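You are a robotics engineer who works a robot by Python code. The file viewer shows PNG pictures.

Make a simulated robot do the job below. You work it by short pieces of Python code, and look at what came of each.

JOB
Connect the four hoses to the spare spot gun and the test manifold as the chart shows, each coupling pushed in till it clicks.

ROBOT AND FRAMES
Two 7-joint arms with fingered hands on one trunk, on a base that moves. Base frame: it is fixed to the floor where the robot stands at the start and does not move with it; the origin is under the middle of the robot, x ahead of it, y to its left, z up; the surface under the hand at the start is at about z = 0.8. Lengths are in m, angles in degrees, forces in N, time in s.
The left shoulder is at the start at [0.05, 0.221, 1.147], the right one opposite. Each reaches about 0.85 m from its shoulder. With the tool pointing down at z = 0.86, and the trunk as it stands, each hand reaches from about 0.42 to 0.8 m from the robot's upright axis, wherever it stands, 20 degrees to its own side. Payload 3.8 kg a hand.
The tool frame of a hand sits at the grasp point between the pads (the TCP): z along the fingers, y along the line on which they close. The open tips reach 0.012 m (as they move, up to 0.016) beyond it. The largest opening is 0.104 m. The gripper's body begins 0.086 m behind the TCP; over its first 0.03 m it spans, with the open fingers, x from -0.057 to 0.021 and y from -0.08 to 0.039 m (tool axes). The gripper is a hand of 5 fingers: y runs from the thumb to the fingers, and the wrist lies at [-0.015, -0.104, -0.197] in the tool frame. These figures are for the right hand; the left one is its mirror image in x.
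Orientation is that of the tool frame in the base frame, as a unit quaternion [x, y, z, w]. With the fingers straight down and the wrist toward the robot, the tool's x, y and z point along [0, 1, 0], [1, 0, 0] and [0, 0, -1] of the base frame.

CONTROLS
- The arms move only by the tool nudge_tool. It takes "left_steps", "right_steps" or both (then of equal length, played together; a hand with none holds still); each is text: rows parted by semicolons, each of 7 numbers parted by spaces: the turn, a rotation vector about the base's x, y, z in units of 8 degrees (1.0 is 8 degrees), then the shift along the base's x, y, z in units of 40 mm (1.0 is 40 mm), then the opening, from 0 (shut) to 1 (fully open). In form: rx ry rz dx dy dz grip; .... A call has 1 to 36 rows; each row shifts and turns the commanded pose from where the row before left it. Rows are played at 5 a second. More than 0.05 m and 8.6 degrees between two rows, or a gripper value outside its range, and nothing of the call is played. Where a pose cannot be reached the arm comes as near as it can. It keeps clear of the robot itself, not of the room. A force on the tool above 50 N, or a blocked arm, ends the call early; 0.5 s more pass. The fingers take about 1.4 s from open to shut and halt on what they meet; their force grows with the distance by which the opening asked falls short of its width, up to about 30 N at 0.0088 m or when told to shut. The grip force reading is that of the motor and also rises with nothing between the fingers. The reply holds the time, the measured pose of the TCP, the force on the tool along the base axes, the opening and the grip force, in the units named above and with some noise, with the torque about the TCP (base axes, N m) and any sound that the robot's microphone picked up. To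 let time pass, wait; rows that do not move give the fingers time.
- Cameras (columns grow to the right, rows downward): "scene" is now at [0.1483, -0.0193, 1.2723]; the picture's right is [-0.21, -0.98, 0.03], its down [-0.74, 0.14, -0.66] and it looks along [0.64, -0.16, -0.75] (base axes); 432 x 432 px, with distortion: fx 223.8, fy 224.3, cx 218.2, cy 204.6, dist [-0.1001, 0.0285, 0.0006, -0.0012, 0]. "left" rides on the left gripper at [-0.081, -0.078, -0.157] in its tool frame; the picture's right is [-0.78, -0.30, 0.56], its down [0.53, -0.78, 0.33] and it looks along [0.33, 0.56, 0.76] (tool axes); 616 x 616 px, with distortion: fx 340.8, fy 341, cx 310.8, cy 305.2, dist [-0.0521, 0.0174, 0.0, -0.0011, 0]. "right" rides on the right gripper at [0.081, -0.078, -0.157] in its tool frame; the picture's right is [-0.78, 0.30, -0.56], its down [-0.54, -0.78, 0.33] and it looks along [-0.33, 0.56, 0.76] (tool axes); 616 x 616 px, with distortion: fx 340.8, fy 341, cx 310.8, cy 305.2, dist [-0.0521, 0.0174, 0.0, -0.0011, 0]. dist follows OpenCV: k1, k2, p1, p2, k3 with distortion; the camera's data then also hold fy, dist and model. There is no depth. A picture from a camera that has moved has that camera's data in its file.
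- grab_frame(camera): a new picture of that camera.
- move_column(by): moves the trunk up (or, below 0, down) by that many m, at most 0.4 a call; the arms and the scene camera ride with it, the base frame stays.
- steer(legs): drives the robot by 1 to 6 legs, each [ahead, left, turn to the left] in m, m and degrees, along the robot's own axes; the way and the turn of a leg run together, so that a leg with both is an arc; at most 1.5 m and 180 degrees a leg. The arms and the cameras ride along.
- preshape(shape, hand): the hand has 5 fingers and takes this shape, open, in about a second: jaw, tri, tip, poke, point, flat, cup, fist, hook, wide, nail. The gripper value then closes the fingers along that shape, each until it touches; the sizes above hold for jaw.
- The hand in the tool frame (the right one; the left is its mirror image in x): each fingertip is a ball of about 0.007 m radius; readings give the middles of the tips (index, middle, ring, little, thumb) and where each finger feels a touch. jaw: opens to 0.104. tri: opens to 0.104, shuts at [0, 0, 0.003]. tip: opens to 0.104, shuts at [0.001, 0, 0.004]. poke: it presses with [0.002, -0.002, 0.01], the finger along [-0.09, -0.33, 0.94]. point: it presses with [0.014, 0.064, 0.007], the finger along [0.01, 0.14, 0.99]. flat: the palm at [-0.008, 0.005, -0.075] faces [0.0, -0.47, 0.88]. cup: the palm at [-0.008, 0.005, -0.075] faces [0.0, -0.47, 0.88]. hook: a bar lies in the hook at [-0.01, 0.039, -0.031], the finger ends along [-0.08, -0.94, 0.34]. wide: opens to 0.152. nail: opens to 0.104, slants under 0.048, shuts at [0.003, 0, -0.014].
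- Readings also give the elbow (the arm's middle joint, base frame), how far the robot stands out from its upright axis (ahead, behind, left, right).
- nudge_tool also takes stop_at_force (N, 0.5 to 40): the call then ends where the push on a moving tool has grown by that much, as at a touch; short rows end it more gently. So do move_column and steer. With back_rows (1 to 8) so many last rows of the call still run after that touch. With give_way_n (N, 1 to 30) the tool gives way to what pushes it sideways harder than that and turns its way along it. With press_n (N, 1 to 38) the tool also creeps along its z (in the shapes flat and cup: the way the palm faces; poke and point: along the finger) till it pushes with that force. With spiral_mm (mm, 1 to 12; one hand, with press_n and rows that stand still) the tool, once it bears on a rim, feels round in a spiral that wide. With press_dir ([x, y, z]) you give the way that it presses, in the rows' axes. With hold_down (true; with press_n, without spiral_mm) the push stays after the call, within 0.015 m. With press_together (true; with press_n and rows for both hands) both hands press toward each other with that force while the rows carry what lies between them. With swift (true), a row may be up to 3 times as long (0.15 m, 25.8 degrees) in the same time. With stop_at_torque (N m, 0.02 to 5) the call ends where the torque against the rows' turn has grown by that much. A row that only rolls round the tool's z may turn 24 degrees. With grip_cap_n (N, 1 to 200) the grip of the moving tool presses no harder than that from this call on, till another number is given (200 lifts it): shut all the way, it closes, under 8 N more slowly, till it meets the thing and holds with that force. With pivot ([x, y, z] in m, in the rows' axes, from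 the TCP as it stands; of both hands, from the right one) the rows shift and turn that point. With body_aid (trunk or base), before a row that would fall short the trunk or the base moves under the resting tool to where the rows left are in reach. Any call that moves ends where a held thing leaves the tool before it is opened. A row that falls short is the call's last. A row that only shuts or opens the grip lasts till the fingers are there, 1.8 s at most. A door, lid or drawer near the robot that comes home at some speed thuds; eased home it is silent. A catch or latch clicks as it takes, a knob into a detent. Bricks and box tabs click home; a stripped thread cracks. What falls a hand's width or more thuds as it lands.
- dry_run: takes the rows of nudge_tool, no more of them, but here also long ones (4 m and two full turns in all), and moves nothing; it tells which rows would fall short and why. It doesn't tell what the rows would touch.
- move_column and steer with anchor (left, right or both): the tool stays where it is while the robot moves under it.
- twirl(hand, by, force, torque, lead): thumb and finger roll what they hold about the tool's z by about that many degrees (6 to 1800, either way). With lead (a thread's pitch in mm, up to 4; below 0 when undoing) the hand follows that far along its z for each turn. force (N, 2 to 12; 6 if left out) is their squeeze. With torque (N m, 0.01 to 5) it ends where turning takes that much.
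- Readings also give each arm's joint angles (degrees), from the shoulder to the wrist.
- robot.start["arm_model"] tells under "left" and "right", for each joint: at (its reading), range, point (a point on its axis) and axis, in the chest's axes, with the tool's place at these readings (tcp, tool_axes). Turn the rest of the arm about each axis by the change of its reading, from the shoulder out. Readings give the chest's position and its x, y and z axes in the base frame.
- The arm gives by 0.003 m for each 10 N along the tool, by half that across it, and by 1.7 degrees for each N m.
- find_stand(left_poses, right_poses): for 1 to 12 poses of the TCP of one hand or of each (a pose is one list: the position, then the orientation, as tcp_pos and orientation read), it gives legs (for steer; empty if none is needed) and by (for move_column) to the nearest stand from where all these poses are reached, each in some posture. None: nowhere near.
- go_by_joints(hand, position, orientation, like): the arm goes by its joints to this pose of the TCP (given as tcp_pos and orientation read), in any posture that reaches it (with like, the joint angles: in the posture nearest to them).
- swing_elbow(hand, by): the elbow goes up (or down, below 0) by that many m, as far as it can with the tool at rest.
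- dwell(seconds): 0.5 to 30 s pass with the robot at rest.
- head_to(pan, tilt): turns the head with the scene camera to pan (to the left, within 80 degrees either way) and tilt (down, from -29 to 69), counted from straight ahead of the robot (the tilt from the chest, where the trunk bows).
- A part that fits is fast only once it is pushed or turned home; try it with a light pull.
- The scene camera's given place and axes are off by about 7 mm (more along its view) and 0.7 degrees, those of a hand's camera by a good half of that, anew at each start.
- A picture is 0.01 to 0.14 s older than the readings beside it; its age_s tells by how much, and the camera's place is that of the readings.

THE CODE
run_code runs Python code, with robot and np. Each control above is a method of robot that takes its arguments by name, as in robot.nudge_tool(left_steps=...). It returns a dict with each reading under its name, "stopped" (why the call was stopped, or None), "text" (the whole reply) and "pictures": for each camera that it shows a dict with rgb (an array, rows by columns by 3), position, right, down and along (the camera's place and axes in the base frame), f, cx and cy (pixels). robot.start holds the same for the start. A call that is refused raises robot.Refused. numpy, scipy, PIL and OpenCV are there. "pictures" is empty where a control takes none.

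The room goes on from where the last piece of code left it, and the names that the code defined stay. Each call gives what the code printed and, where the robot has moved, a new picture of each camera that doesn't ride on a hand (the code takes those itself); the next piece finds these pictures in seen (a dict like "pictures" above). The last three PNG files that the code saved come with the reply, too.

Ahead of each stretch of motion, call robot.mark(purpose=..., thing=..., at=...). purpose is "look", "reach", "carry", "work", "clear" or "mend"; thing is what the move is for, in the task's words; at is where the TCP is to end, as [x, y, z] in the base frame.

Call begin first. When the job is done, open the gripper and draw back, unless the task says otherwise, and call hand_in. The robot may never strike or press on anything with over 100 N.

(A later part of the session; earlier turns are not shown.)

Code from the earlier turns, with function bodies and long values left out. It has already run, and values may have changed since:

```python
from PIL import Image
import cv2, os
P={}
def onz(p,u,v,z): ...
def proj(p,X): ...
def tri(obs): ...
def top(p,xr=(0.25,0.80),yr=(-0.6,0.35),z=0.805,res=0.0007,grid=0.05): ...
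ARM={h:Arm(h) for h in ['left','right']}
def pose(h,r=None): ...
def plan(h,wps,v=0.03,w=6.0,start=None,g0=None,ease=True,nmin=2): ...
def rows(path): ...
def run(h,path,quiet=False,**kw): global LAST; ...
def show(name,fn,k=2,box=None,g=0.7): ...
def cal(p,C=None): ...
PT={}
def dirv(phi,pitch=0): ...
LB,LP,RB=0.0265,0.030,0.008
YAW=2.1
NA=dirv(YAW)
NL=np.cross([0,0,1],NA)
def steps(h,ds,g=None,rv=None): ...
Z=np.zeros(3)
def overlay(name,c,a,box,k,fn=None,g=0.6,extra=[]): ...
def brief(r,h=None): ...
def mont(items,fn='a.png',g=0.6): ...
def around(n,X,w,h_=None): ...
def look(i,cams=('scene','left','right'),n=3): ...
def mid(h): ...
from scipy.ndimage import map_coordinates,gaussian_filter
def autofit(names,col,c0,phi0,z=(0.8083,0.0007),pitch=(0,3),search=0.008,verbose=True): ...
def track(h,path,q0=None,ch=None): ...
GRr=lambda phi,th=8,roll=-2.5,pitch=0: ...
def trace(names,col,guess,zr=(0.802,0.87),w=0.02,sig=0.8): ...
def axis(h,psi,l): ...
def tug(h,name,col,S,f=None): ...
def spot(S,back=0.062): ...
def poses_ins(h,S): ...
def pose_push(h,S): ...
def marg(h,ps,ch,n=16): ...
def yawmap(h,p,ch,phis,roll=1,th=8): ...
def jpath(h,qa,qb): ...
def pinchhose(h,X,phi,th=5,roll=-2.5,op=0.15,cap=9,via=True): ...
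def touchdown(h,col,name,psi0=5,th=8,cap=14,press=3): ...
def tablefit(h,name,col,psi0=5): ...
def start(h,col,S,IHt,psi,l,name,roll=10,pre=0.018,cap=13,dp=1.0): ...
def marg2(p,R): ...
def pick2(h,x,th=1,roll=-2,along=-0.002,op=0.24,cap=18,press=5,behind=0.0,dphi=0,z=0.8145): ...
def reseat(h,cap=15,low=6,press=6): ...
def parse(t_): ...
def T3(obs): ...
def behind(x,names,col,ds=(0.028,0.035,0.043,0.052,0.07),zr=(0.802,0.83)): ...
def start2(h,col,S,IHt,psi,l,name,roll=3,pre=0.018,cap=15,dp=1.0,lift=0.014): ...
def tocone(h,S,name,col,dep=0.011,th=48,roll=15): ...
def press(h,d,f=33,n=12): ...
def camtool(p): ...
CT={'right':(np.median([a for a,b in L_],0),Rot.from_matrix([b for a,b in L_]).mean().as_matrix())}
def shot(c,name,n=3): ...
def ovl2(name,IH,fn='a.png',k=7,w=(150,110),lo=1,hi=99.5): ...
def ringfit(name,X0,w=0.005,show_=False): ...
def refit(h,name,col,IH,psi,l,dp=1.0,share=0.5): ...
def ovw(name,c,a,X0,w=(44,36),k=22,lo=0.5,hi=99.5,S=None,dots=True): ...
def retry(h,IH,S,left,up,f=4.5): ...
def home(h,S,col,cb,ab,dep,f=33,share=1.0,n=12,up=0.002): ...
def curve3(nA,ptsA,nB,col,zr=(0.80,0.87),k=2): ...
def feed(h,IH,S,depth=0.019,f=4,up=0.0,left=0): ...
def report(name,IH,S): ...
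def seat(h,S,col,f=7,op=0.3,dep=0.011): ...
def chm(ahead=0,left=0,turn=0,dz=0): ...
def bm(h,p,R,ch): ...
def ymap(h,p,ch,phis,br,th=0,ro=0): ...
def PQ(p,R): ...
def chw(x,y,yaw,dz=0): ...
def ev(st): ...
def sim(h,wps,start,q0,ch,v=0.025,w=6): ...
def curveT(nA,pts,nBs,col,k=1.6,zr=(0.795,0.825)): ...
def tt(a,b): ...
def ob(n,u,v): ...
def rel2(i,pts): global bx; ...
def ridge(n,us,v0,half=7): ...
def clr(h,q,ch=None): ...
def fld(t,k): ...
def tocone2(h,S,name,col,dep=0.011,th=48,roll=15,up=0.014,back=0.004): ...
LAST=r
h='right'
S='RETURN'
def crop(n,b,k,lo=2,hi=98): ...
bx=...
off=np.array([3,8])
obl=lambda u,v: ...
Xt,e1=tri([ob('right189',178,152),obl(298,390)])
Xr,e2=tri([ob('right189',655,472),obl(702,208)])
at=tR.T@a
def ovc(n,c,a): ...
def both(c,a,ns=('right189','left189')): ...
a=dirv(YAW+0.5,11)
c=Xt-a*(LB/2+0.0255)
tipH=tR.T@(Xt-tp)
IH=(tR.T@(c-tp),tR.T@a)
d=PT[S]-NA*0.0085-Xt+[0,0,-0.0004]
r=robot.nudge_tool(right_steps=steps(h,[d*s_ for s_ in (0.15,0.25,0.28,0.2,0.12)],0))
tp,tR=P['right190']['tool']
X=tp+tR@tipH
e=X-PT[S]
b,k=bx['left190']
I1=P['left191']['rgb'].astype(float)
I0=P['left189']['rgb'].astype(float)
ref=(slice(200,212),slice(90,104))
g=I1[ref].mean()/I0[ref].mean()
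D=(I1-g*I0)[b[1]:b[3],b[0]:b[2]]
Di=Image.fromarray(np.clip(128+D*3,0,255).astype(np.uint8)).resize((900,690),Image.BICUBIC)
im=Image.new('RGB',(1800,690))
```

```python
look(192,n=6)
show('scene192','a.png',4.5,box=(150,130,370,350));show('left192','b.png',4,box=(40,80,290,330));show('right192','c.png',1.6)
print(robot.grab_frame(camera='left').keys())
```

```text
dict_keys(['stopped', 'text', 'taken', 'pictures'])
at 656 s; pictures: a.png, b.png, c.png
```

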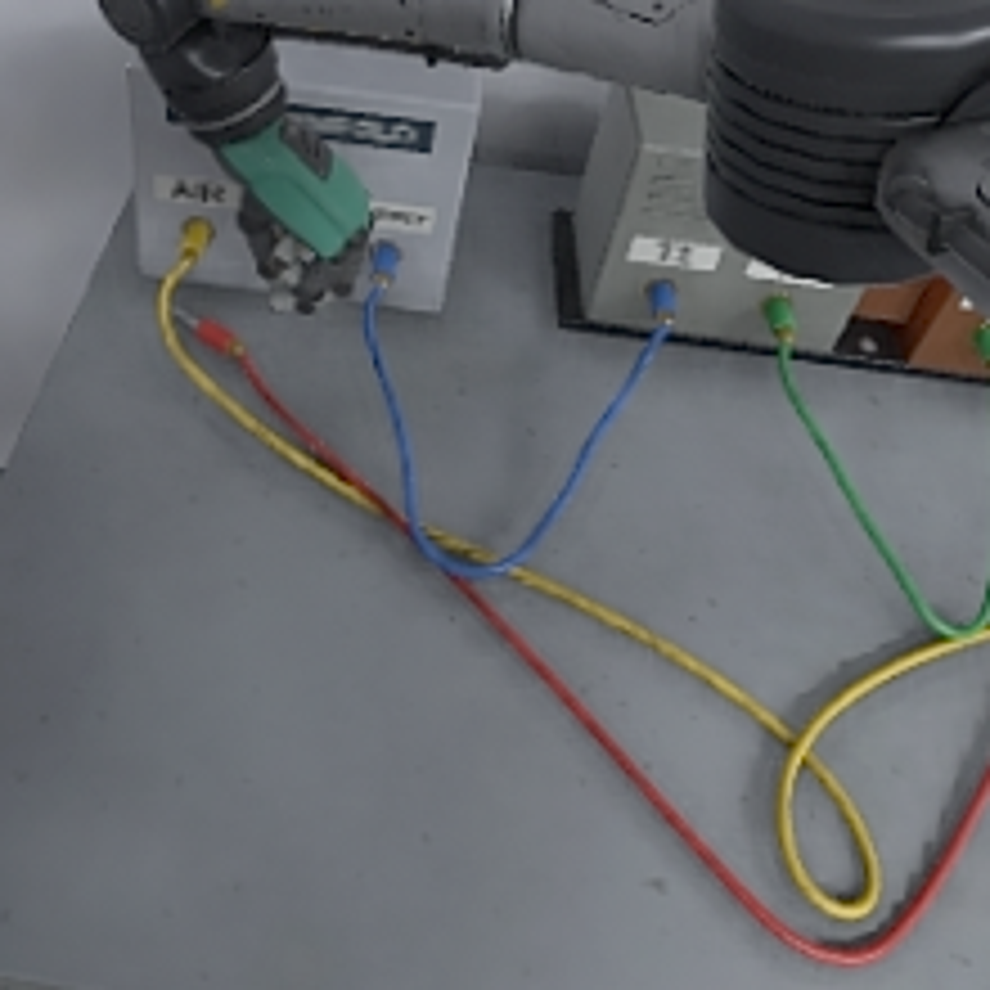

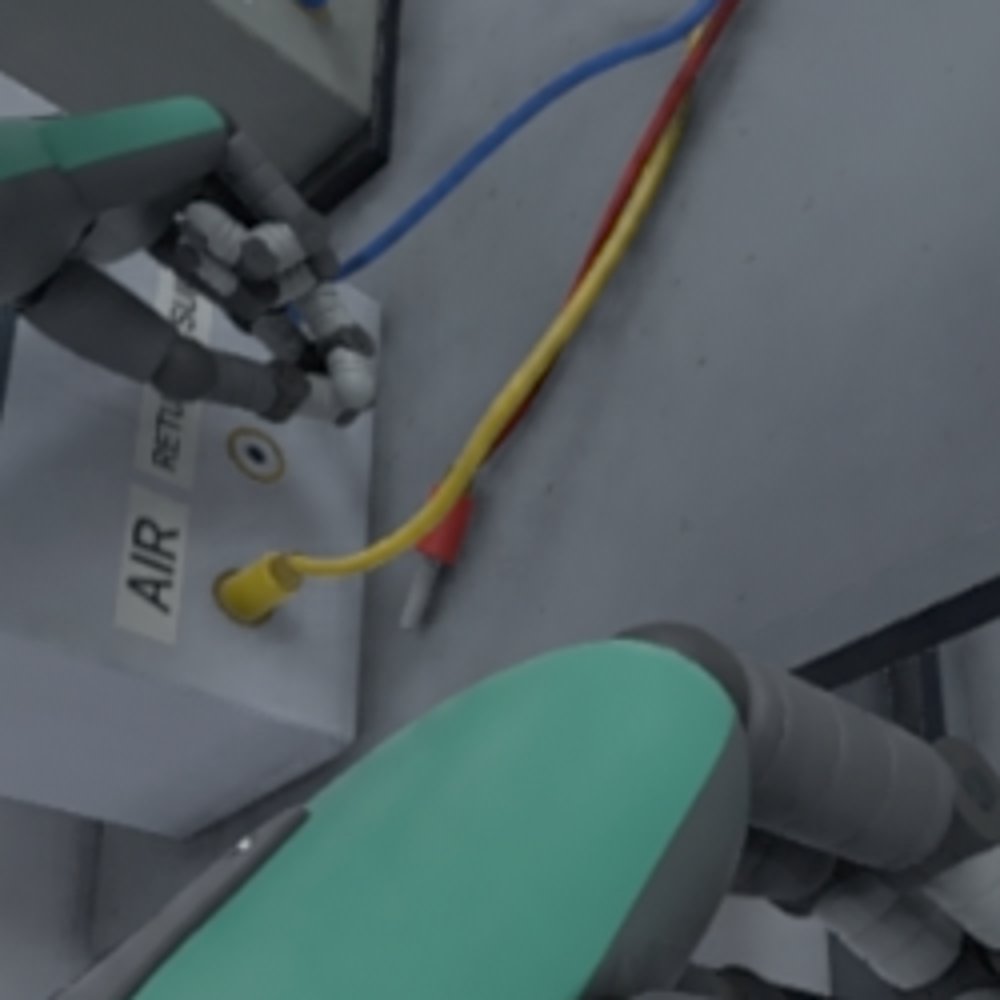

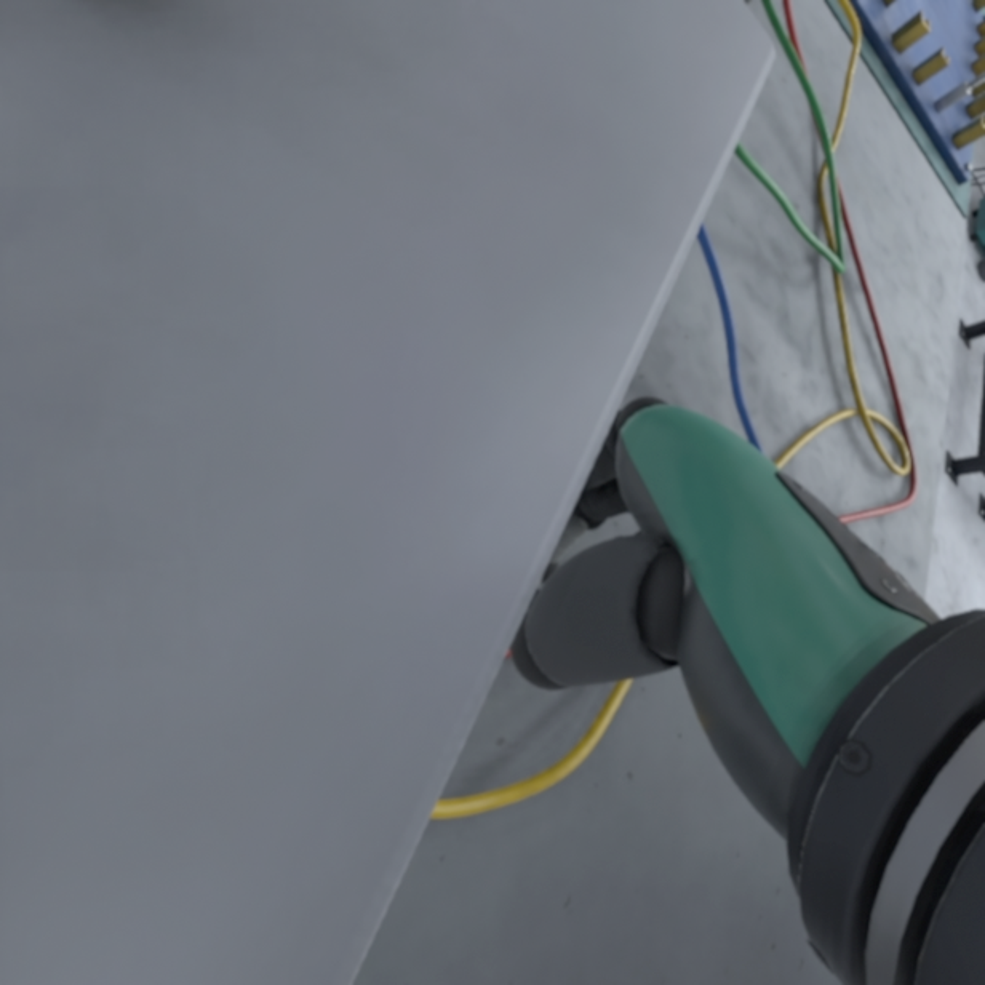

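```python
shot('left','left193',10);shot('scene','scene193',12)
bx={'left193':((40,80,290,330),4),'scene193':((150,130,370,350),4.5)}
Xb,e=tri([ob('left193',446,522),ob('scene193',213,335)]);print('body',Xb.round(4),e.round(4))
Xt,e=tri([ob('left193',410,622),ob('scene193',178,312)]);print('tip',Xt.round(4),e.round(4))
xr=autofit(['scene193'],'red',Xb,60,z=(0.8083,0.0002),pitch=(0,0.5),search=0.002)
g=[(0.69,0.25,0),(0.67,0.25,10),(0.65,0.24,30),(0.63,0.225,45),(0.61,0.20,52),(0.59,0.17,57),(0.575,0.14,62),(0.56,0.11,65)]
Y=trace(['left193','scene193'],'yellow',g,zr=(0.80,0.86),w=0.025)
g=[(0.655,0.20,48),(0.635,0.178,48),(0.61,0.155,48),(0.59,0.13,48),(0.57,0.105,48)]
print('red');Rd=trace(['left193','scene193'],'red',g,zr=(0.80,0.84),w=0.02)
g=[(0.69,0.113,10),(0.66,0.105,15),(0.62,0.093,15),(0.58,0.082,15),(0.55,0.072,20)]
print('blue');Bl=trace(['left193','scene193'],'blue',g,zr=(0.80,0.86),w=0.02)
top(cal(P['scene193']),(0.45,0.78),(-0.05,0.33),z=0.808,res=0.0004).save('a.png')
```

```text
body [0.6704 0.2213 0.8097] [0.001 0.001]
tip [0.6952 0.2523 0.8042] [0.0003 0.0003]
auto [0.6725 0.2206 0.8083] phi 56.4 pitch 0.1 score 26.0
[0.69   0.2498 0.845 ] 0.64
[0.6695 0.2526 0.8395] 0.84
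[0.6469 0.2454 0.834 ] 0.9
[0.6251 0.2299 0.8325] 0.88
[0.6042 0.2046 0.8275] 0.9
[0.5878 0.1714 0.8175] 0.9
[0.5794 0.1377 0.8065] 0.87
[0.562  0.1091 0.8055] 0.9
red
[0.6404 0.2131 0.8395] 0.49
[0.6347 0.1783 0.8   ] 0.81
[0.5954 0.1681 0.8365] 0.46
[0.5864 0.1332 0.8095] 0.76
[0.5673 0.1074 0.809 ] 0.7
blue
[0.689  0.1189 0.847 ] 0.64
[0.6567 0.1174 0.8465] 0.81
[0.6176 0.1019 0.842 ] 0.76
[0.5788 0.0866 0.835 ] 0.83
[0.5477 0.0784 0.824 ] 0.84
at 656 s; pictures: a.png
```

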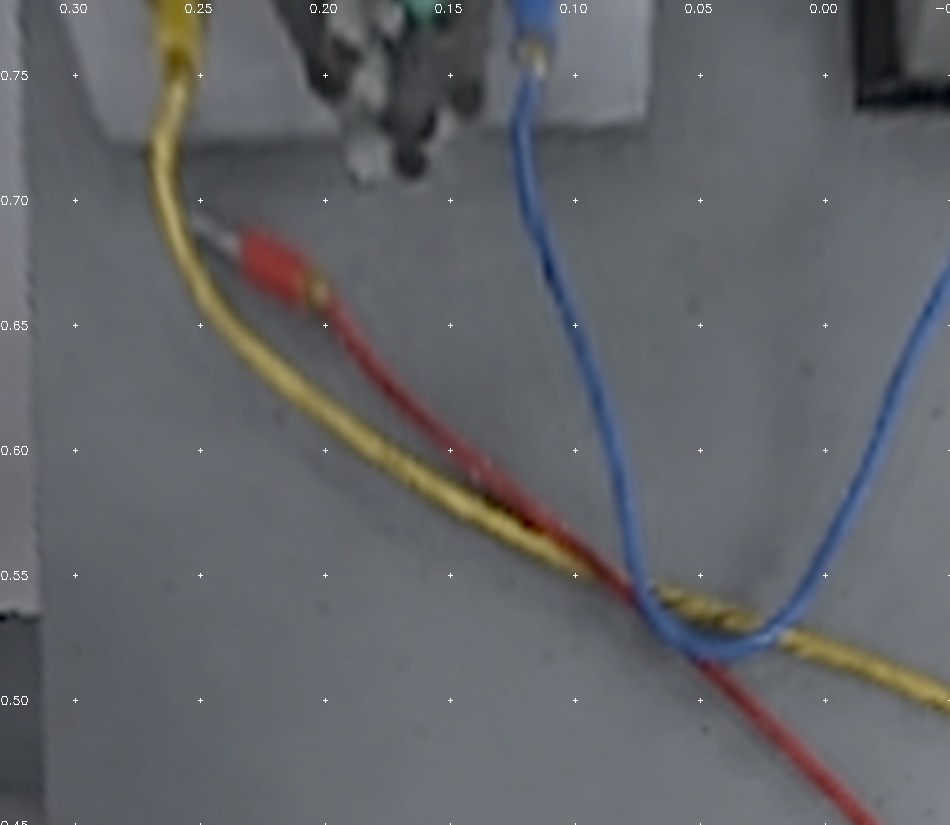

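```python
h='right';R=GRr(55,0.5,-2);p=np.array([0.669,0.218,0.852])
r=robot.dwell(seconds=0.5) if False else None
pr=plan(h,[((0.675,0.192,0.858),GRr(22,1,7),0.15),(p,R,0.21)],v=0.01,w=6);tq=track(h,pr);print([int(ARM[h].margin(q[None])[0]) for q,e in tq],min(clr(h,q) for q,e in tq))
robot.mark(purpose='mend',thing='dropped red coupling, by its body',at=[0.671,0.221,0.812])
r=run(h,pr)
shot('right','right194',4);shot('left','left194',4)
x2=autofit(['right194'],'red',(0.671,0.221,0),55,z=(0.8083,0.0002),pitch=(0,0.5),search=0.002)
xs=autofit(['right194','scene193'],'red',x2[:3],55,z=(0.8085,0.002),pitch=(0,5),search=0.002)
overlay('right194',x2[:3],dirv(x2[3],x2[4]),around('right194',x2[:3]+dirv(x2[3])*0.01,190,150),5,'a.png');show('right194','b.png',1.6)
```

```text
[16, 16, 16, 16, 16, 17, 19, 20, 22, 23, 24, 25] (0.005, 5, 'pipes')
t 658.4 stopped: None base [0.0438, 0.049, 34.8]
right [0.6686, 0.2164, 0.8502] [0.887, 0.462, 0.014, 0.013] F [0.6, 0.0, 0.1] M [0.01, 0.0, 0.01] open 0.0223 gf 0.1 q [101.3, 27.1, -113.4, 76.4, -116.1, 89.2, -56.2]
  > right joints allow a turn about the tool's z of: [50.0, -90.0]
  err mm [-0.4 -1.6 -1.8] deg [ 0.2 -0.2  0. ]
auto [0.668  0.2238 0.8083] phi 67.9 pitch 0.1 score 3.5
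auto [0.6741 0.2191 0.8074] phi 62.7 pitch 3.8 score 45.0
at 658 s; pictures: scene, a.png, b.png
```

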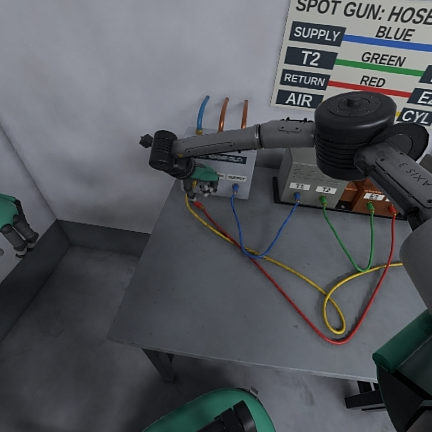

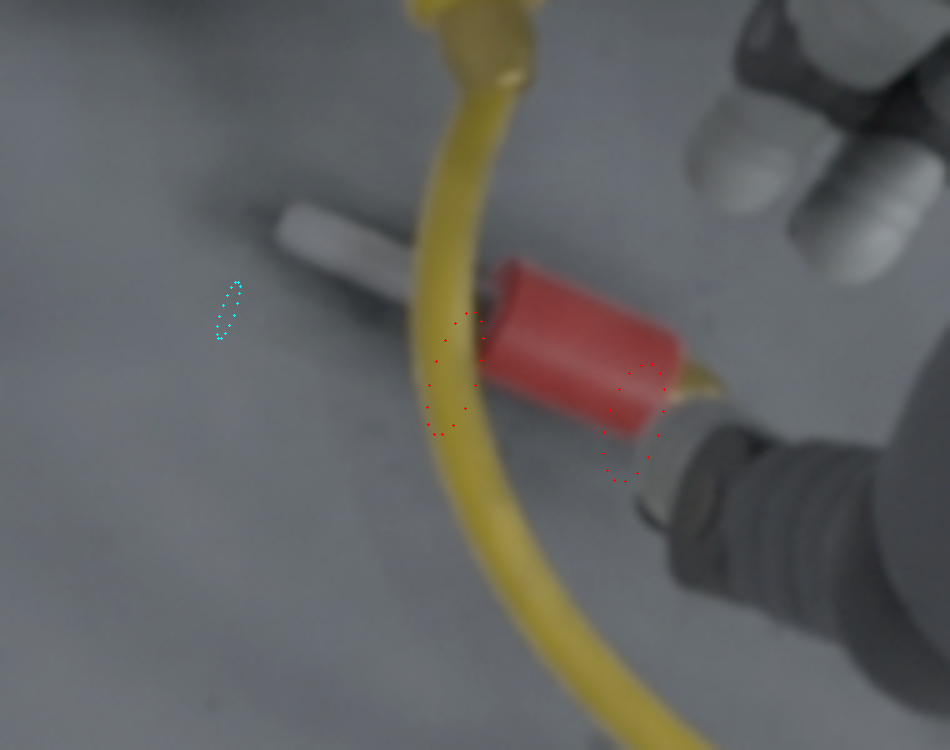

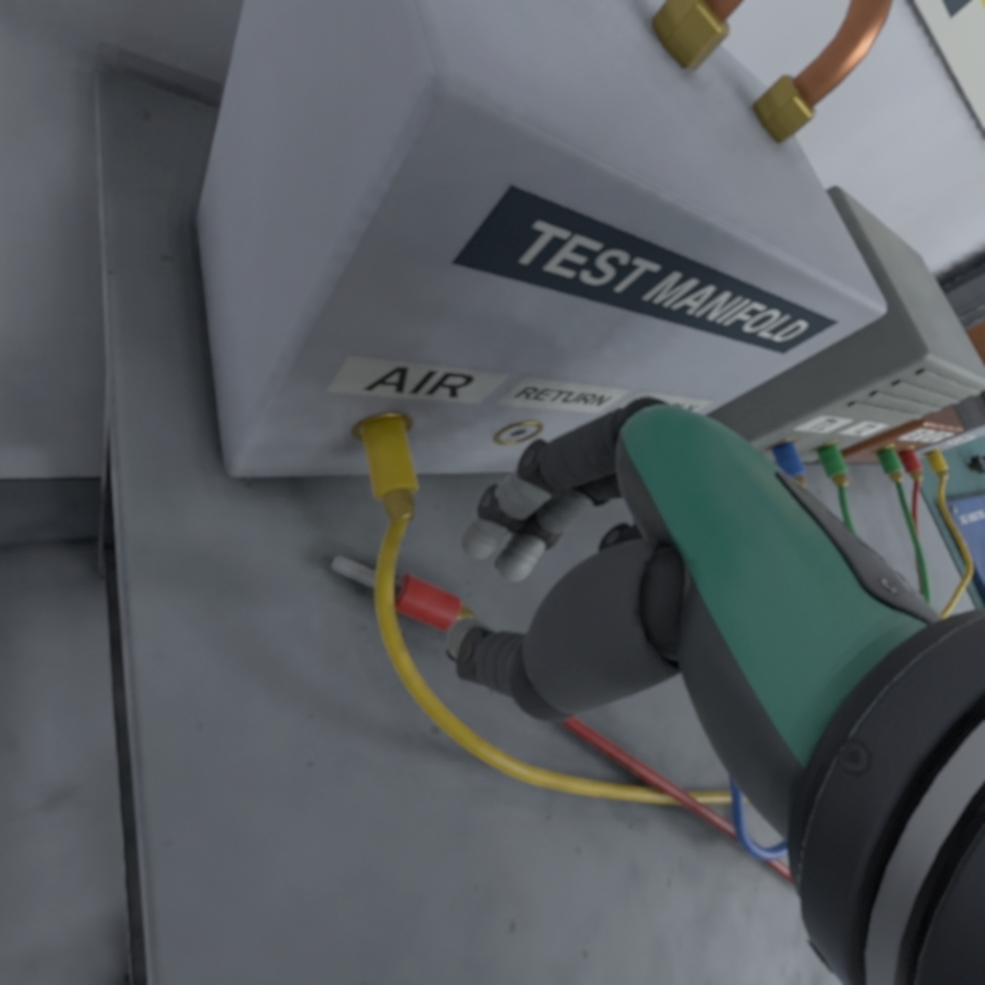

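```python
bx['right194']=(around('right194',x2[:3]+dirv(x2[3])*0.01,190,150),5)
pts=[onz(*ob('right194',u,v),0.8083) for u,v in ((300,230),(497,318),(655,385))]
print([p_.round(4) for p_ in pts]);d=pts[0]-pts[2];print(np.linalg.norm(d),np.degrees(np.arctan2(d[1],d[0])))
c=(pts[1]+pts[2])/2;ph=np.degrees(np.arctan2(d[1],d[0]))
xs=autofit(['right194'],'red',c,ph,z=(0.8083,0.0002),pitch=(0,0.5),search=0.0001)
Xt,e=tri([ob('right194',300,230),ob('left193',412,617)]);print('tip',Xt.round(4),e.round(4))
bx['left193b']=((125,185,185,245),11);P['left193b']=P['left193']
off=np.array([2,6])
both(c,dirv(ph),('right194','left193b'))
```

```text
[array([0.6934, 0.2537, 0.8083]), array([0.6794, 0.2289, 0.8083]), array([0.6675, 0.2071, 0.8083])]
0.05332016862190009 60.90778784686107
auto [0.6742 0.2196 0.8083] phi 61.2 pitch 0.0 score 20.4
tip [0.694  0.2516 0.8047] [0.0007 0.0007]
at 658 s; pictures: a.png
```

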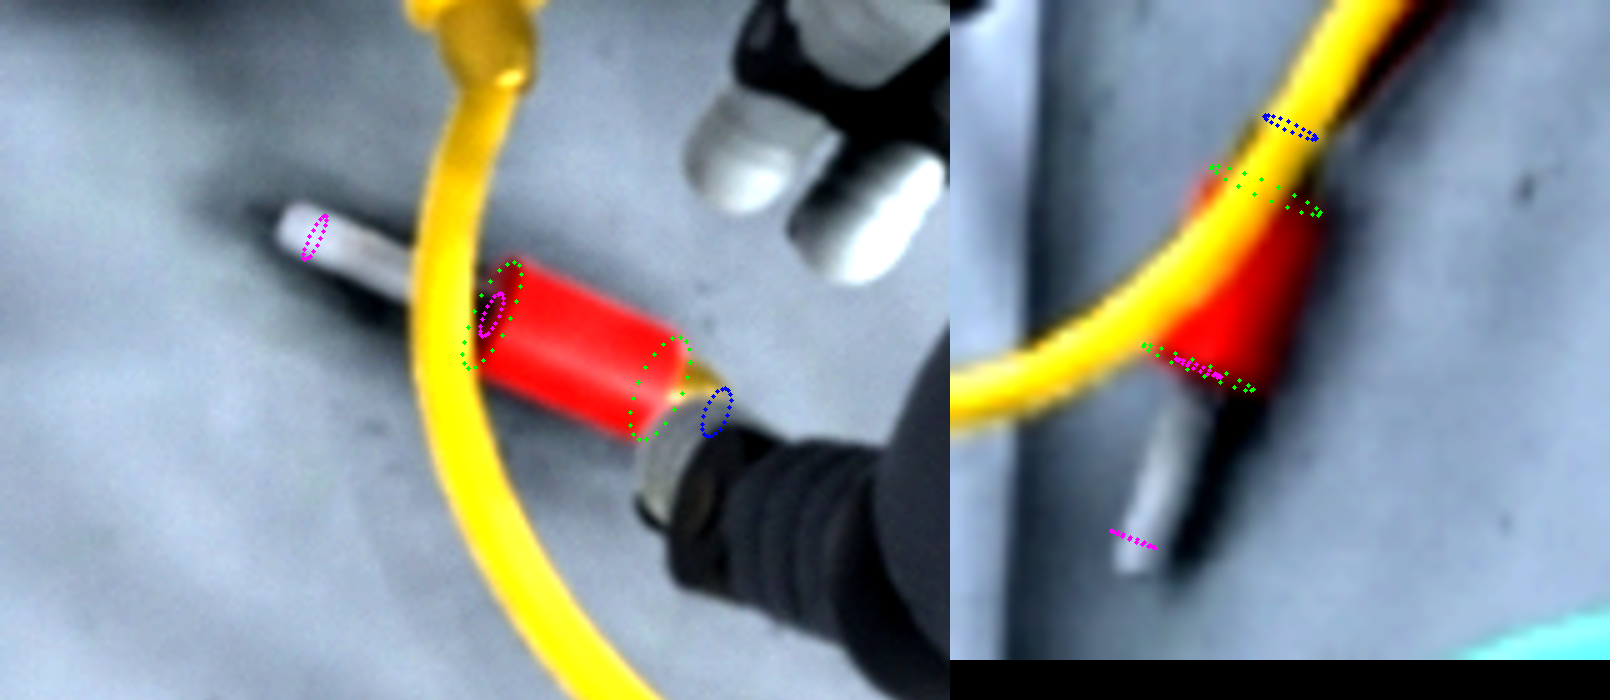

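```python
x2=np.array([0.6738,0.2187,0.8083,61,0])
r=pick2(h,x2,th=0.5,roll=-2,along=-0.002,op=0.21,cap=16,press=5,dphi=2,z=0.8135);print(r['right_fingertips'])
ft=np.array(r['right_fingertips']);tp,tR=pose(h)
if r['right_opening']>0.011 and tp[2]<0.8135:
    R=GRr(24,0.5,-2);p=np.array([0.652,0.180,0.8135])
    pr=plan(h,[(tp+[-0.004,-0.008,0.0022],GRr(58,0.5,-2),0),(p,R,0)],v=0.008,w=5);tq=track(h,pr);print([int(ARM[h].margin(q[None])[0]) for q,e in tq],min(clr(h,q) for q,e in tq))
    robot.mark(purpose='carry',thing='red hose coupling to RETURN',at=p.tolist())
    r=run(h,pr,grip_cap_n=16);print(r['right_fingertips'])
    r=robot.nudge_tool(right_steps=steps(h,[Z]*3,0),press_n=5,press_dir=[0,0,-1]);brief(r,h);print(r['right_fingertips'])
shot('right','right195',4);shot('left','left195',6);shot('scene','scene195',4)
IHt,psi,l=tablefit(h,'right195','red',0)
im1=ovl2('right195',IHt,None,6,(150,110));tp,tR=P['right195']['tool'];c=tp+tR@IHt[0];a=tR@IHt[1]
im2=overlay('left195',c,a,around('left195',c,100,82),8)
im=Image.new('RGB',(im1.width+im2.width,660));im.paste(im1,(0,0));im.paste(im2,(im1.width,0));im.save('a.png');show('scene195','b.png',4.5,box=(150,130,370,350))
```

```text
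stop None err [ 2.1 -0.7 -1.9] F [0.5, 0.1, -0.1]
t 661.6 stopped: None base [0.0438, 0.049, 34.8]
right [0.6733, 0.2155, 0.8116] [0.852, 0.522, 0.017, 0.011] F [-0.3, -0.1, 3.1] M [0.08, 0.05, 0.0] open 0.0154 gf 15.5 q [98.3, 28.3, -115.7, 76.9, -120.8, 81.3, -59.6]
  > left_mean force: [0.07, 0.1, -0.19]
  > right_mean force: [-0.46, 0.23, 3.29]
  > right_touch: [[0.0089, 0.0087, 0.0025], [-0.0076, 0.0083, 0.0035], -, -, [0.0014, -0.0085, 0.0036]]
  > right joints allow a turn about the tool's z of: [50.0, -80.0]
tips along/across/up [[6.4, -14.8, 0.3], [-10.3, -15.0, 0.4], [-2.8, 11.4, 1.2]]
[[0.0089, 0.0139, 0.0037], [-0.0078, 0.0135, 0.0033], [-0.0251, -0.0072, -0.0615], [-0.0357, -0.0073, -0.067], [0.0006, -0.0126, 0.0017]]
[31, 31, 30, 28, 25, 23, 20, 18, 16, 15, 14] (0.017, 5, 'manifold')
t 664.2 stopped: None base [0.0438, 0.049, 34.8]
right [0.6515, 0.1806, 0.8112] [0.978, 0.207, 0.006, 0.016] F [0.5, 0.5, 2.8] M [0.03, 0.0, 0.0] open 0.0144 gf 16.0 q [93.8, 22.8, -109.9, 63.9, -107.3, 100.4, -36.2]
  > right_touch: [[0.0091, 0.0091, 0.0024], [-0.0083, 0.0093, 0.0024], -, -, [0.0016, -0.0077, 0.0035]]
  > right joints allow a turn about the tool's z of: [40.0, -120.0]
  err mm [-0.5  0.6 -2.3] deg [-0.   0.2 -0.1]
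[[0.0089, 0.0139, 0.0037], [-0.0086, 0.0126, 0.0037], [-0.0241, -0.0037, -0.0659], [-0.0369, -0.0049, -0.0697], [0.0006, -0.0126, 0.0017]]
t 665.2 stopped: None base [0.0438, 0.049, 34.8]
right [0.6517, 0.1807, 0.8112] [0.978, 0.208, 0.006, 0.016] F [-0.2, -0.9, 5.2] M [0.06, 0.02, 0.04] open 0.014 gf 16.0 q [93.8, 22.7, -109.9, 63.8, -107.4, 100.3, -36.3]
  > left_mean force: [0.26, 0.26, -0.02]
  > right_mean force: [-0.35, -0.4, 3.72]
  > right_touch: [[0.009, 0.009, 0.0027], [-0.0076, 0.0087, 0.0035], -, -, [0.0015, -0.0089, 0.0053]]
  > right joints allow a turn about the tool's z of: [40.0, -120.0]
[[0.0089, 0.0139, 0.0037], [-0.0086, 0.0126, 0.0037], [-0.0253, -0.0042, -0.0649], [-0.0369, -0.0049, -0.0697], [0.0007, -0.0122, 0.0017]]
auto [0.6561 0.1803 0.8084] phi 26.8 pitch 0.1 score 17.2
  line right195: centre y 1.5 yaw -1.0 lean 0.1 score 1.70
  centre [3.4 1.5 3.6]
at 665 s; pictures: scene, a.png, b.png
```

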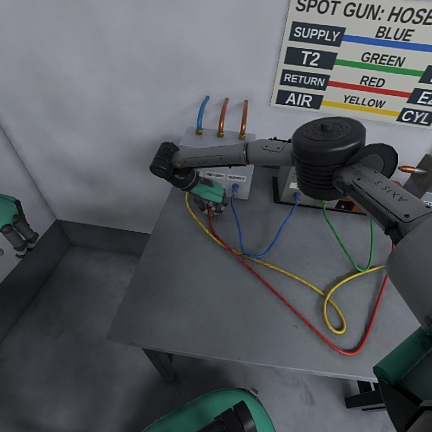

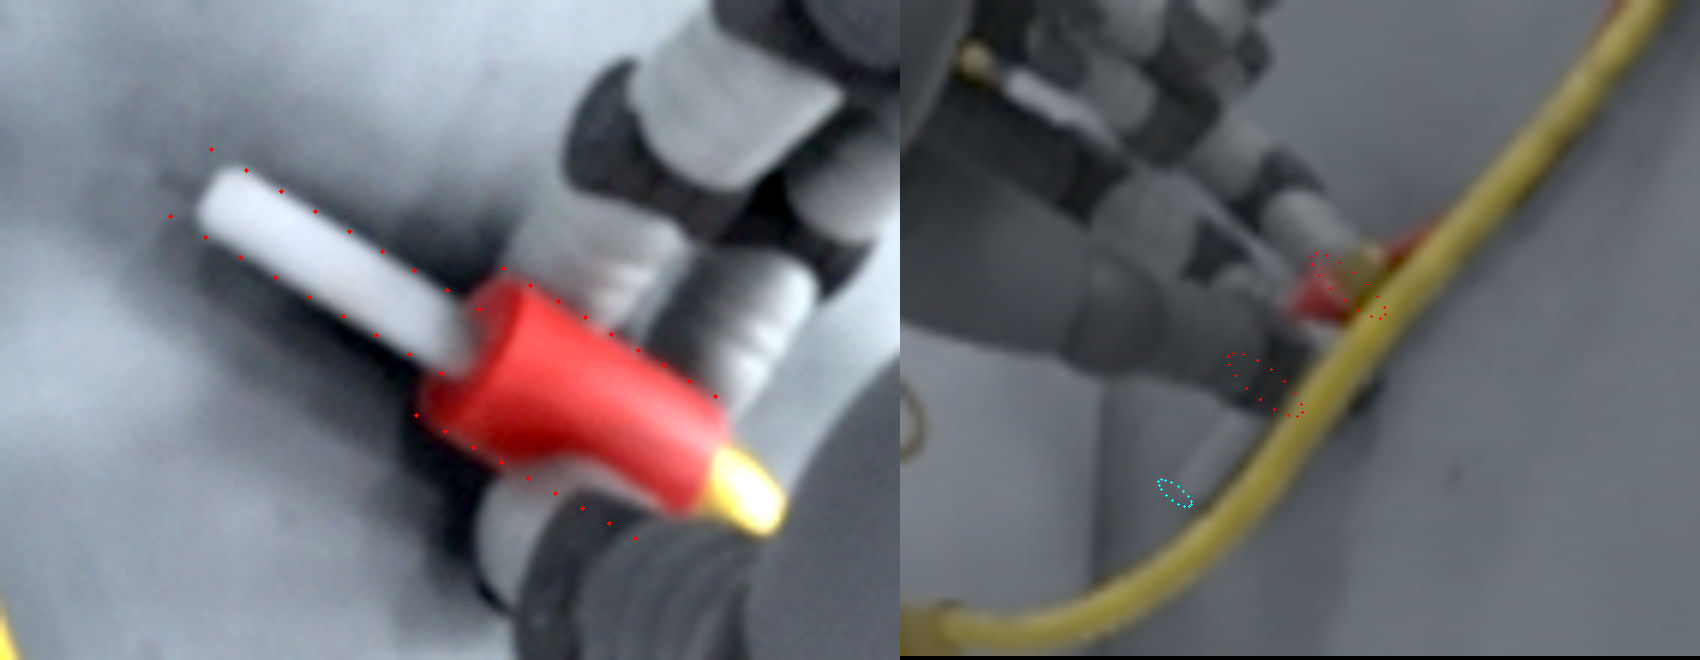

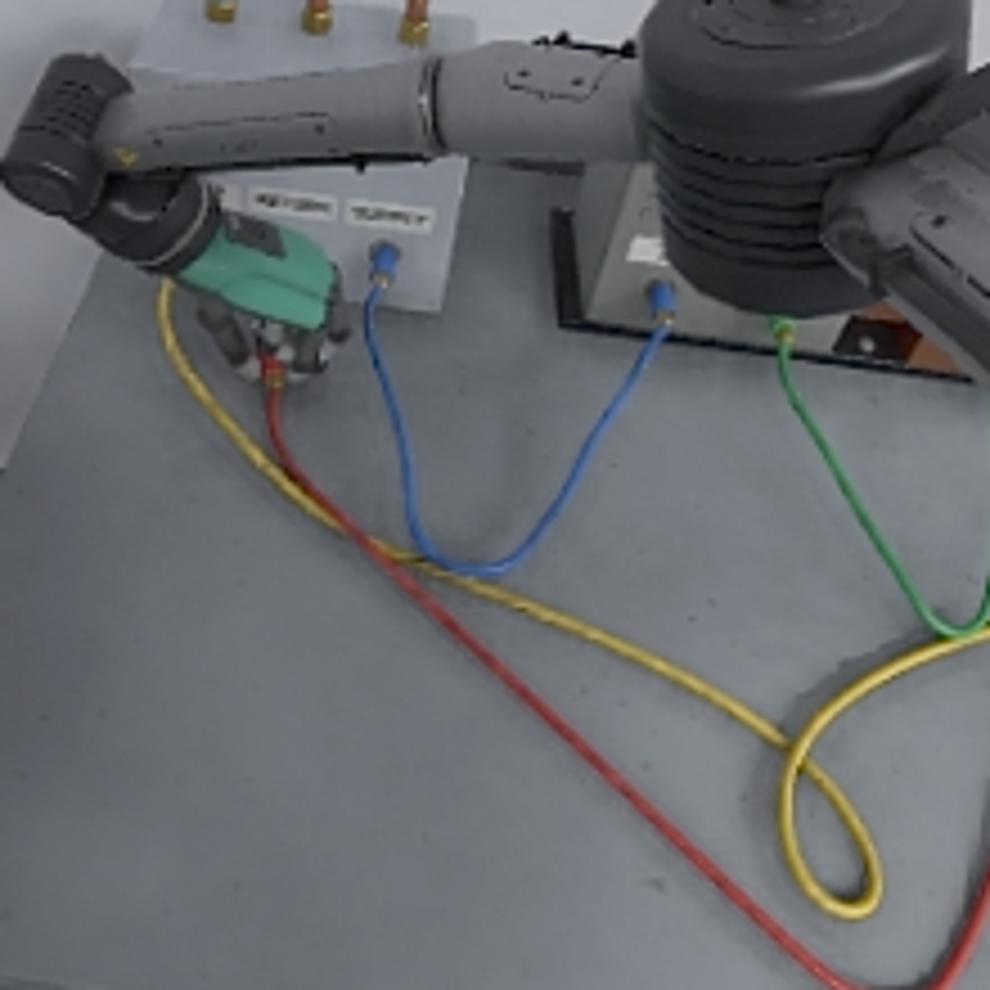

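```python
import time
pr_=cal(P['right195']);tp,tR=P['right195']['tool']
cT=IHt[0]-IHt[1]*0.0022;aT=axis(h,psi,l)
pjt=lambda X:proj(pr_,tp+tR@X)[0]
F0=pjt(cT+aT*LB/2);T0=pjt(cT+aT*(LB/2+0.0255));B0_=pjt(cT-aT*LB/2)
eu=(T0-F0)/np.linalg.norm(T0-F0);en=np.array([-eu[1],eu[0]]);en*=np.sign(-en[1])   # en points to the fingers' side
Lp=np.linalg.norm(T0-F0);print(F0,T0,B0_,Lp)
def quick(rgb,dbg=False):
    x0,y0=int(F0[0])-70,int(F0[1])-60;sub=rgb[y0:y0+120,x0:x0+140].astype(float)
    Sx=gaussian_filter((sub[...,0]-np.maximum(sub[...,1],sub[...,2])-1.5*np.maximum(sub[...,1]-sub[...,2],0))/(sub.sum(-1)+40),0.6)
    t=np.arange(-26,26,0.2)
    def edge(s,side):
        q=F0-[x0,y0]+eu*s+np.outer(t,en);v=map_coordinates(Sx,[q[:,1],q[:,0]],order=1)
        w=(t*side>4)&(t*side<17);top_=np.percentile(v[w],75);k=np.where((v>0.5*top_)&(t*side>0))[0]
        return t[k[-1] if side>0 else k[0]]
    su=np.arange(-36,-4,2.);up=np.array([edge(s,1) for s in su]);w=np.ones(len(su))
    for _ in range(3): A=np.polyfit(su,up,1,w=w);res=up-np.polyval(A,su);w=1/np.sqrt(1+(res/0.3)**2)
    lo=np.mean([edge(s,-1) for s in (-2,-4,-6)])
    front=(np.polyval(A,-4)+lo)/2
    if dbg: print('  slope deg %.2f front %.2f width %.1f res %.2f'%(np.degrees(A[0]),front,np.polyval(A,-4)-lo,res.std()))
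    return A[0],front
ref=quick(P['right195']['rgb'],True)
for n in ('right187','right188','right189'):
    t0=time.time();q=quick(P[n]['rgb'],True);print(n,'tip offset px %.1f'%(q[1]-ref[1]+(q[0]-ref[0])*(Lp+4)),'time %.3f'%(time.time()-t0))
for i in range(3):
    t0=time.time();g=robot.grab_frame(camera='right')['pictures']['right'];q=quick(g['rgb'],True);print('single %.1f'%(q[1]-ref[1]+(q[0]-ref[0])*(Lp+4)),time.time()-t0)
tipT=cT+aT*(LB/2+0.0255)
print('px per mm: tool y',(pjt(tipT+[0,0.001,0])-T0)@en,'tool z',(pjt(tipT+[0,0,0.001])-T0)@en)
for n,b0,k,uv in (('right187',None,6,(228,183)),('right188',None,6,(212,200)),('right189',(223,310),7,(178,152))):
    if b0 is not None: print(n,'manual',((np.array(b0)+np.array(uv)/k-0.5)-T0)@en)
```

```text
[282.3387 356.2097] [244.783  334.1426] [317.9061 377.011 ] 43.559048086857544
  slope deg -0.39 front -0.28 width 27.8 res 0.27
  slope deg 2.17 front 0.71 width 27.3 res 0.21
right187 tip offset px 3.1 time 0.012
  slope deg -2.13 front 0.65 width 27.3 res 0.49
right188 tip offset px -0.5 time 0.012
  slope deg 4.85 front 1.20 width 27.5 res 0.56
right189 tip offset px 5.8 time 0.011
  slope deg -0.72 front -0.38 width 27.9 res 0.29
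single -0.4 1.206639051437378
  slope deg -0.37 front -0.28 width 27.8 res 0.30
single 0.0 0.8230860233306885
  slope deg -0.39 front -0.28 width 27.8 res 0.29
single 0.0 0.7774858474731445
px per mm: tool y 1.6624855316905136 tool z -0.8016794497515253
right189 manual 4.118321182587544
at 665 s; pictures: none, as the robot has not moved
```

```python
S='RETURN';PT[S]=np.array([0.7350,0.1814,0.8493]);tp,tR=P['right195']['tool'];LAST['right_tcp_pos']=tp.tolist()
def IHof(dpsi,dp,dcy=0): return (cT+[0,dcy,0],axis(h,psi+dpsi,l-dp))
Rr=GRr(YAW+psi-2.5,0.5,17)
tipof_=lambda IH:IH[0]+IH[1]*(LB/2+0.0255)
pP=PT[S]-NA*0.026-Rr@tipof_(IHof(-2.5,2.6))+[0,0,0.003]
pr=plan(h,[(tp+[0.001,0,0.020],GRr(19,0.5,2),0),(pP,Rr,0)],v=0.015,w=6.8)
ext=pr+[(pP+NA*s_,Rr,0) for s_ in (0.015,0.03,0.038)];tq=track(h,ext)
print(len(pr),pP.round(4),[int(ARM[h].margin(q[None])[0]) for q,e in tq],[clr(h,q) for q,e in tq[:len(pr)]],'cam',(ext[-1][0]+Rr@CT['right'][0]).round(3))
ok='every row' in robot.dry_run(right_steps=rows(ext))['text'] and min(clr(h,q)[0] for q,e in tq[:len(pr)])>0.004;print(ok)
if ok:
    robot.mark(purpose='carry',thing='red hose coupling to RETURN',at=(pP+NA*0.035).tolist())
    r=run(h,pr,quiet=True,grip_cap_n=16);r1_=r
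    pic=shot('right','right196',1);q=quick(pic['rgb'])
    px=(q[1]-ref[1])+(q[0]-ref[0])*(Lp+4)
    px_yaw=px-0.80*0.68*1.5-0.2
    dy=float(np.clip(px_yaw/1.66,-5.5,3))*1e-3            # sideways shift of the tip in the tool frame
    tipH=tipof_(IHof(0,2.6))+[0,dy+0.0002,0]
    p0,R0=pose(h);e=PT[S]-(p0+R0@tipH);al=e@NA;lat=e-NA*al
    ds=[lat*0.6+NA*(al-0.016),lat*0.4+NA*0.006,NA*0.005]+[NA*0.004]*4
    r=robot.nudge_tool(right_steps=steps(h,ds,0),stop_at_force=4);LAST=r;r2_=r
    dep_=lambda:float((pose(h)[0]+pose(h)[1]@tipH-PT[S])@NA+0.003)
    d1=dep_();r3_=None
    if d1<0.0045 and r['right_opening']>0.008:
        th_=np.linspace(0,3.3*np.pi,13);rad=np.linspace(0.0008,0.003,13);sp=np.outer(rad*np.sin(th_),NL)-np.outer(rad*np.cos(th_),[0,0,1.]);sp=np.diff(np.vstack([Z,sp]),axis=0)
        r=robot.nudge_tool(right_steps=steps(h,sp,0),press_n=2.5,press_dir=NA.tolist());LAST=r;r3_=r
    d2=dep_()
    shot('left','left196',1)
    for rr in (r1_,r2_,r3_):
        if rr: brief(rr,h);print(rr['right_fingertips'])
    print('px %.1f dy %.1f lat'%(px,dy*1e3),(lat*1e3).round(1),'depth %.1f -> %.1f'%(d1*1e3,d2*1e3))
    if d2>0.0055: dep=seat(h,S,'red',dep=d2)
    shot('left','left197',4)
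    mont([('right196',(223,310,353,410),5),('left196',(80,160,160,220),8),('left197',(80,160,160,220),8)],g=0.7)
```

```text
8 [0.6691 0.1802 0.8535] [14, 14, 13, 13, 14, 15, 16, 17, 17, 17, 18] [(0.015, 5, 'manifold'), (0.014, 5, 'manifold'), (0.015, 5, 'manifold'), (0.02, 5, 'manifold'), (0.029, 5, 'manifold'), (0.032, 5, 'pipes'), (0.024, 5, 'pipes'), (0.019, 5, 'pipes')] cam [0.787 0.208 1.027]
True
t 667.1 stopped: None base [0.0438, 0.049, 34.8]
right [0.67021, 0.1805, 0.84993] [0.989, -0.015, 0.005, -0.148] F [-0.2, -0.2, -0.2] M [0.0, -0.01, 0.02] open 0.0147 gf 15.9 q [94.4, 32.6, -98.7, 64.1, -95.7, 97.6, -21.8]
  > right_touch: [[0.0094, 0.0085, 0.003], [-0.009, 0.0073, 0.0031], -, -, [0.0022, -0.0077, 0.0019]]
  > right joints allow a turn about the tool's z of: [200.0, -140.0]
[[0.0089, 0.0139, 0.0037], [-0.0088, 0.013, 0.0029], [-0.0253, -0.0042, -0.0649], [-0.0369, -0.0049, -0.0697], [0.0018, -0.0121, 0.0023]]
t 669.8 stopped: stopped in row 7 (right hand): the force on the tool changed by as much as was asked; the commanded pose now lies on the row's line, as far along as the tool got base [0.0439, 0.049, 34.8]
right [0.7005, 0.1819, 0.8526] [0.989, -0.015, 0.005, -0.148] F [-0.5, -1.8, 0.2] M [0.0, -0.04, 0.03] open 0.0148 gf 16.0 q [94.2, 27.8, -98.6, 52.4, -96.1, 97.2, -28.8]
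  > right_touch: [[0.0071, 0.0092, 0.0019], [-0.0086, 0.0097, 0.0027], -, -, [0.0009, -0.0066, 0.0018]]
  > right joints allow a turn about the tool's z of: [30.0, -130.0]
  > stopped in row 7 (right hand): the force on the tool changed by as much as was asked; the commanded pose now lies on the row's line, as far along as the tool got
  EXTRA {'stopped in row 7 (right hand)': "the force on the tool changed by as much as was asked; the commanded pose now lies on the row's line, as far along as the tool got"}
[[0.009, 0.0133, 0.0031], [-0.0092, 0.0147, 0.0031], [-0.0253, -0.0042, -0.0649], [-0.0369, -0.0049, -0.0697], [0.0009, -0.0118, 0.0028]]
px 1.7 dy 0.4 lat [-0.1  2.1  1.4] depth 8.3 -> 8.3
t 670.9 stopped: stopped in row 3 (right hand): the force on the tool changed by as much as was asked; the commanded pose now lies on the row's line, as far along as the tool got base [0.044, 0.049, 34.8]
right [0.7003, 0.1828, 0.852] [0.989, -0.014, 0.004, -0.148] F [-2.6, -0.8, -0.6] M [-0.03, 0.01, 0.02] open 0.0146 gf 15.5 q [94.2, 27.5, -98.6, 51.5, -96.1, 97.2, -29.3]
  > right_touch: [[0.0072, 0.009, 0.0035], [-0.0097, 0.0094, 0.0035], -, -, [-0.0002, -0.0071, 0.0024]]
  > right joints allow a turn about the tool's z of: [20.0, -130.0]
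  > stopped in row 3 (right hand): the force on the tool changed by as much as was asked; the commanded pose now lies on the row's line, as far along as the tool got
  EXTRA {'stopped in row 3 (right hand)': "the force on the tool changed by as much as was asked; the commanded pose now lies on the row's line, as far along as the tool got"}
adv -0.2
t 672.4 stopped: None base [0.0438, 0.049, 34.8]
right [0.7007, 0.1841, 0.8519] [0.989, -0.014, 0.004, -0.148] F [0.0, -0.3, -0.6] M [0.01, 0.01, -0.02] open 0.0312 gf 0.0 q [94.1, 27.2, -98.6, 51.2, -96.1, 97.1, -29.3]
  > left_mean force: [0.18, -0.16, -0.1]
  > right_mean force: [-0.48, -0.99, 0.63]
  > right joints allow a turn about the tool's z of: [20.0, -130.0]
at 672 s; pictures: scene, a.png
```

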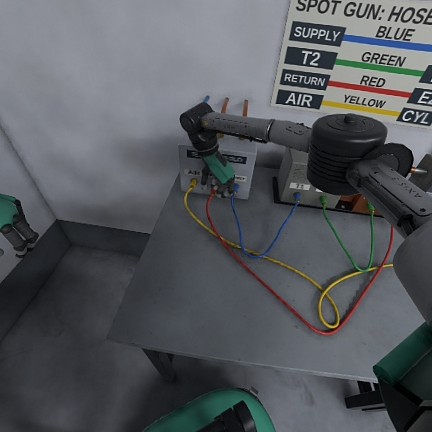

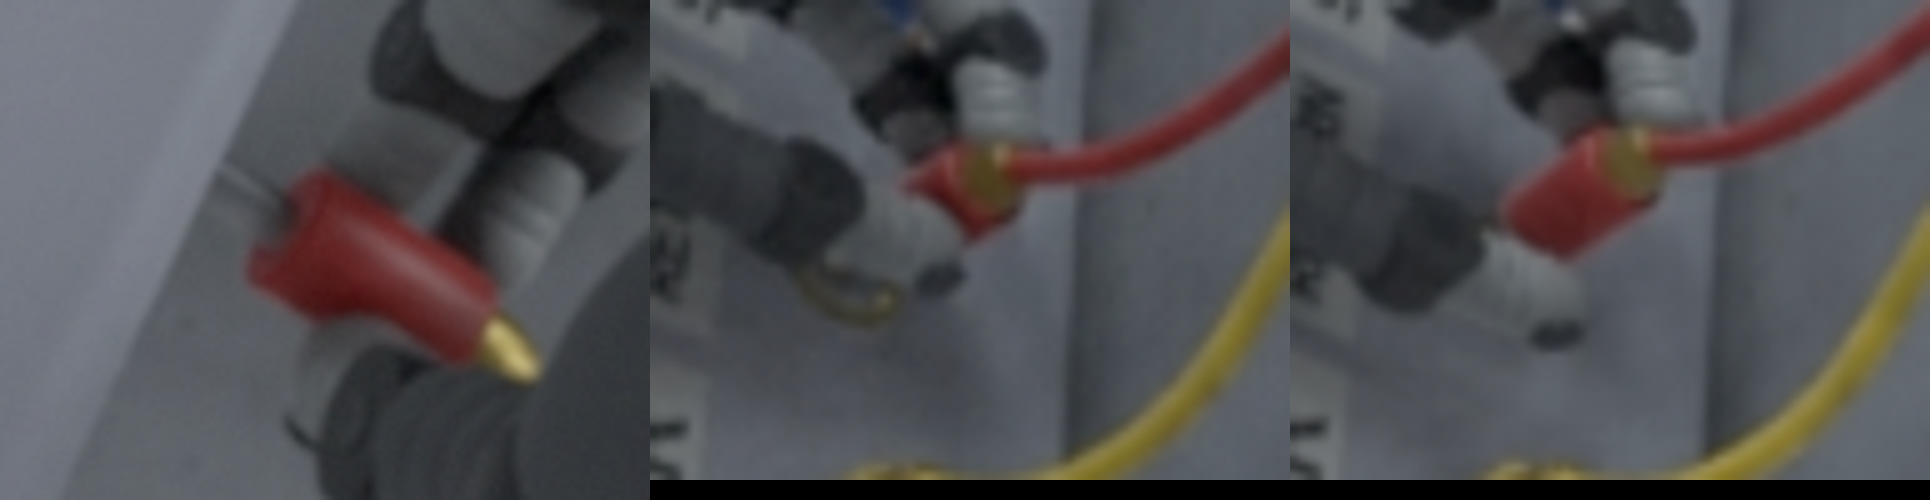

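```python
cb,ab,dep=tocone2(h,S,'right198','red',0.009,up=0.034,back=0.002)
shot('left','left198',4);show('right198','b.png',1.6);mont([('left198',(80,160,160,220),8)],'c.png',g=0.7)
```

```text
margins [17, 18, 19, 20, 20, 20, 18, 17, 15, 14] 8.618702727768866e-09
t 675.3 stopped: None base [0.0438, 0.049, 34.8]
right [0.6769, 0.1779, 0.8863] [0.906, -0.034, 0.402, -0.127] F [0.3, 0.4, -0.3] M [0.0, -0.07, 0.04] open 0.0311 gf 0.0 q [98.5, 33.8, -110.3, 91.5, -127.3, 100.8, 25.8]
  > right joints allow a turn about the tool's z of: [170.0, -80.0]
  err mm [ 2.1 -0.7  0.7] deg [-0.1 -0.2  0.3]
t 676.2 stopped: None base [0.0438, 0.049, 34.8]
right [0.6768, 0.1779, 0.8862] [0.906, -0.034, 0.402, -0.127] F [0.0, -0.1, -1.2] M [0.0, -0.01, 0.03] open 0.0918 gf 0.0 q [98.4, 33.8, -110.3, 91.5, -127.3, 100.8, 25.8]
bore RETURN: depth 12.1 mm yaw 1.3 pitch 4.3 score 16.9
at 676 s; pictures: scene, a.png, b.png, c.png
```

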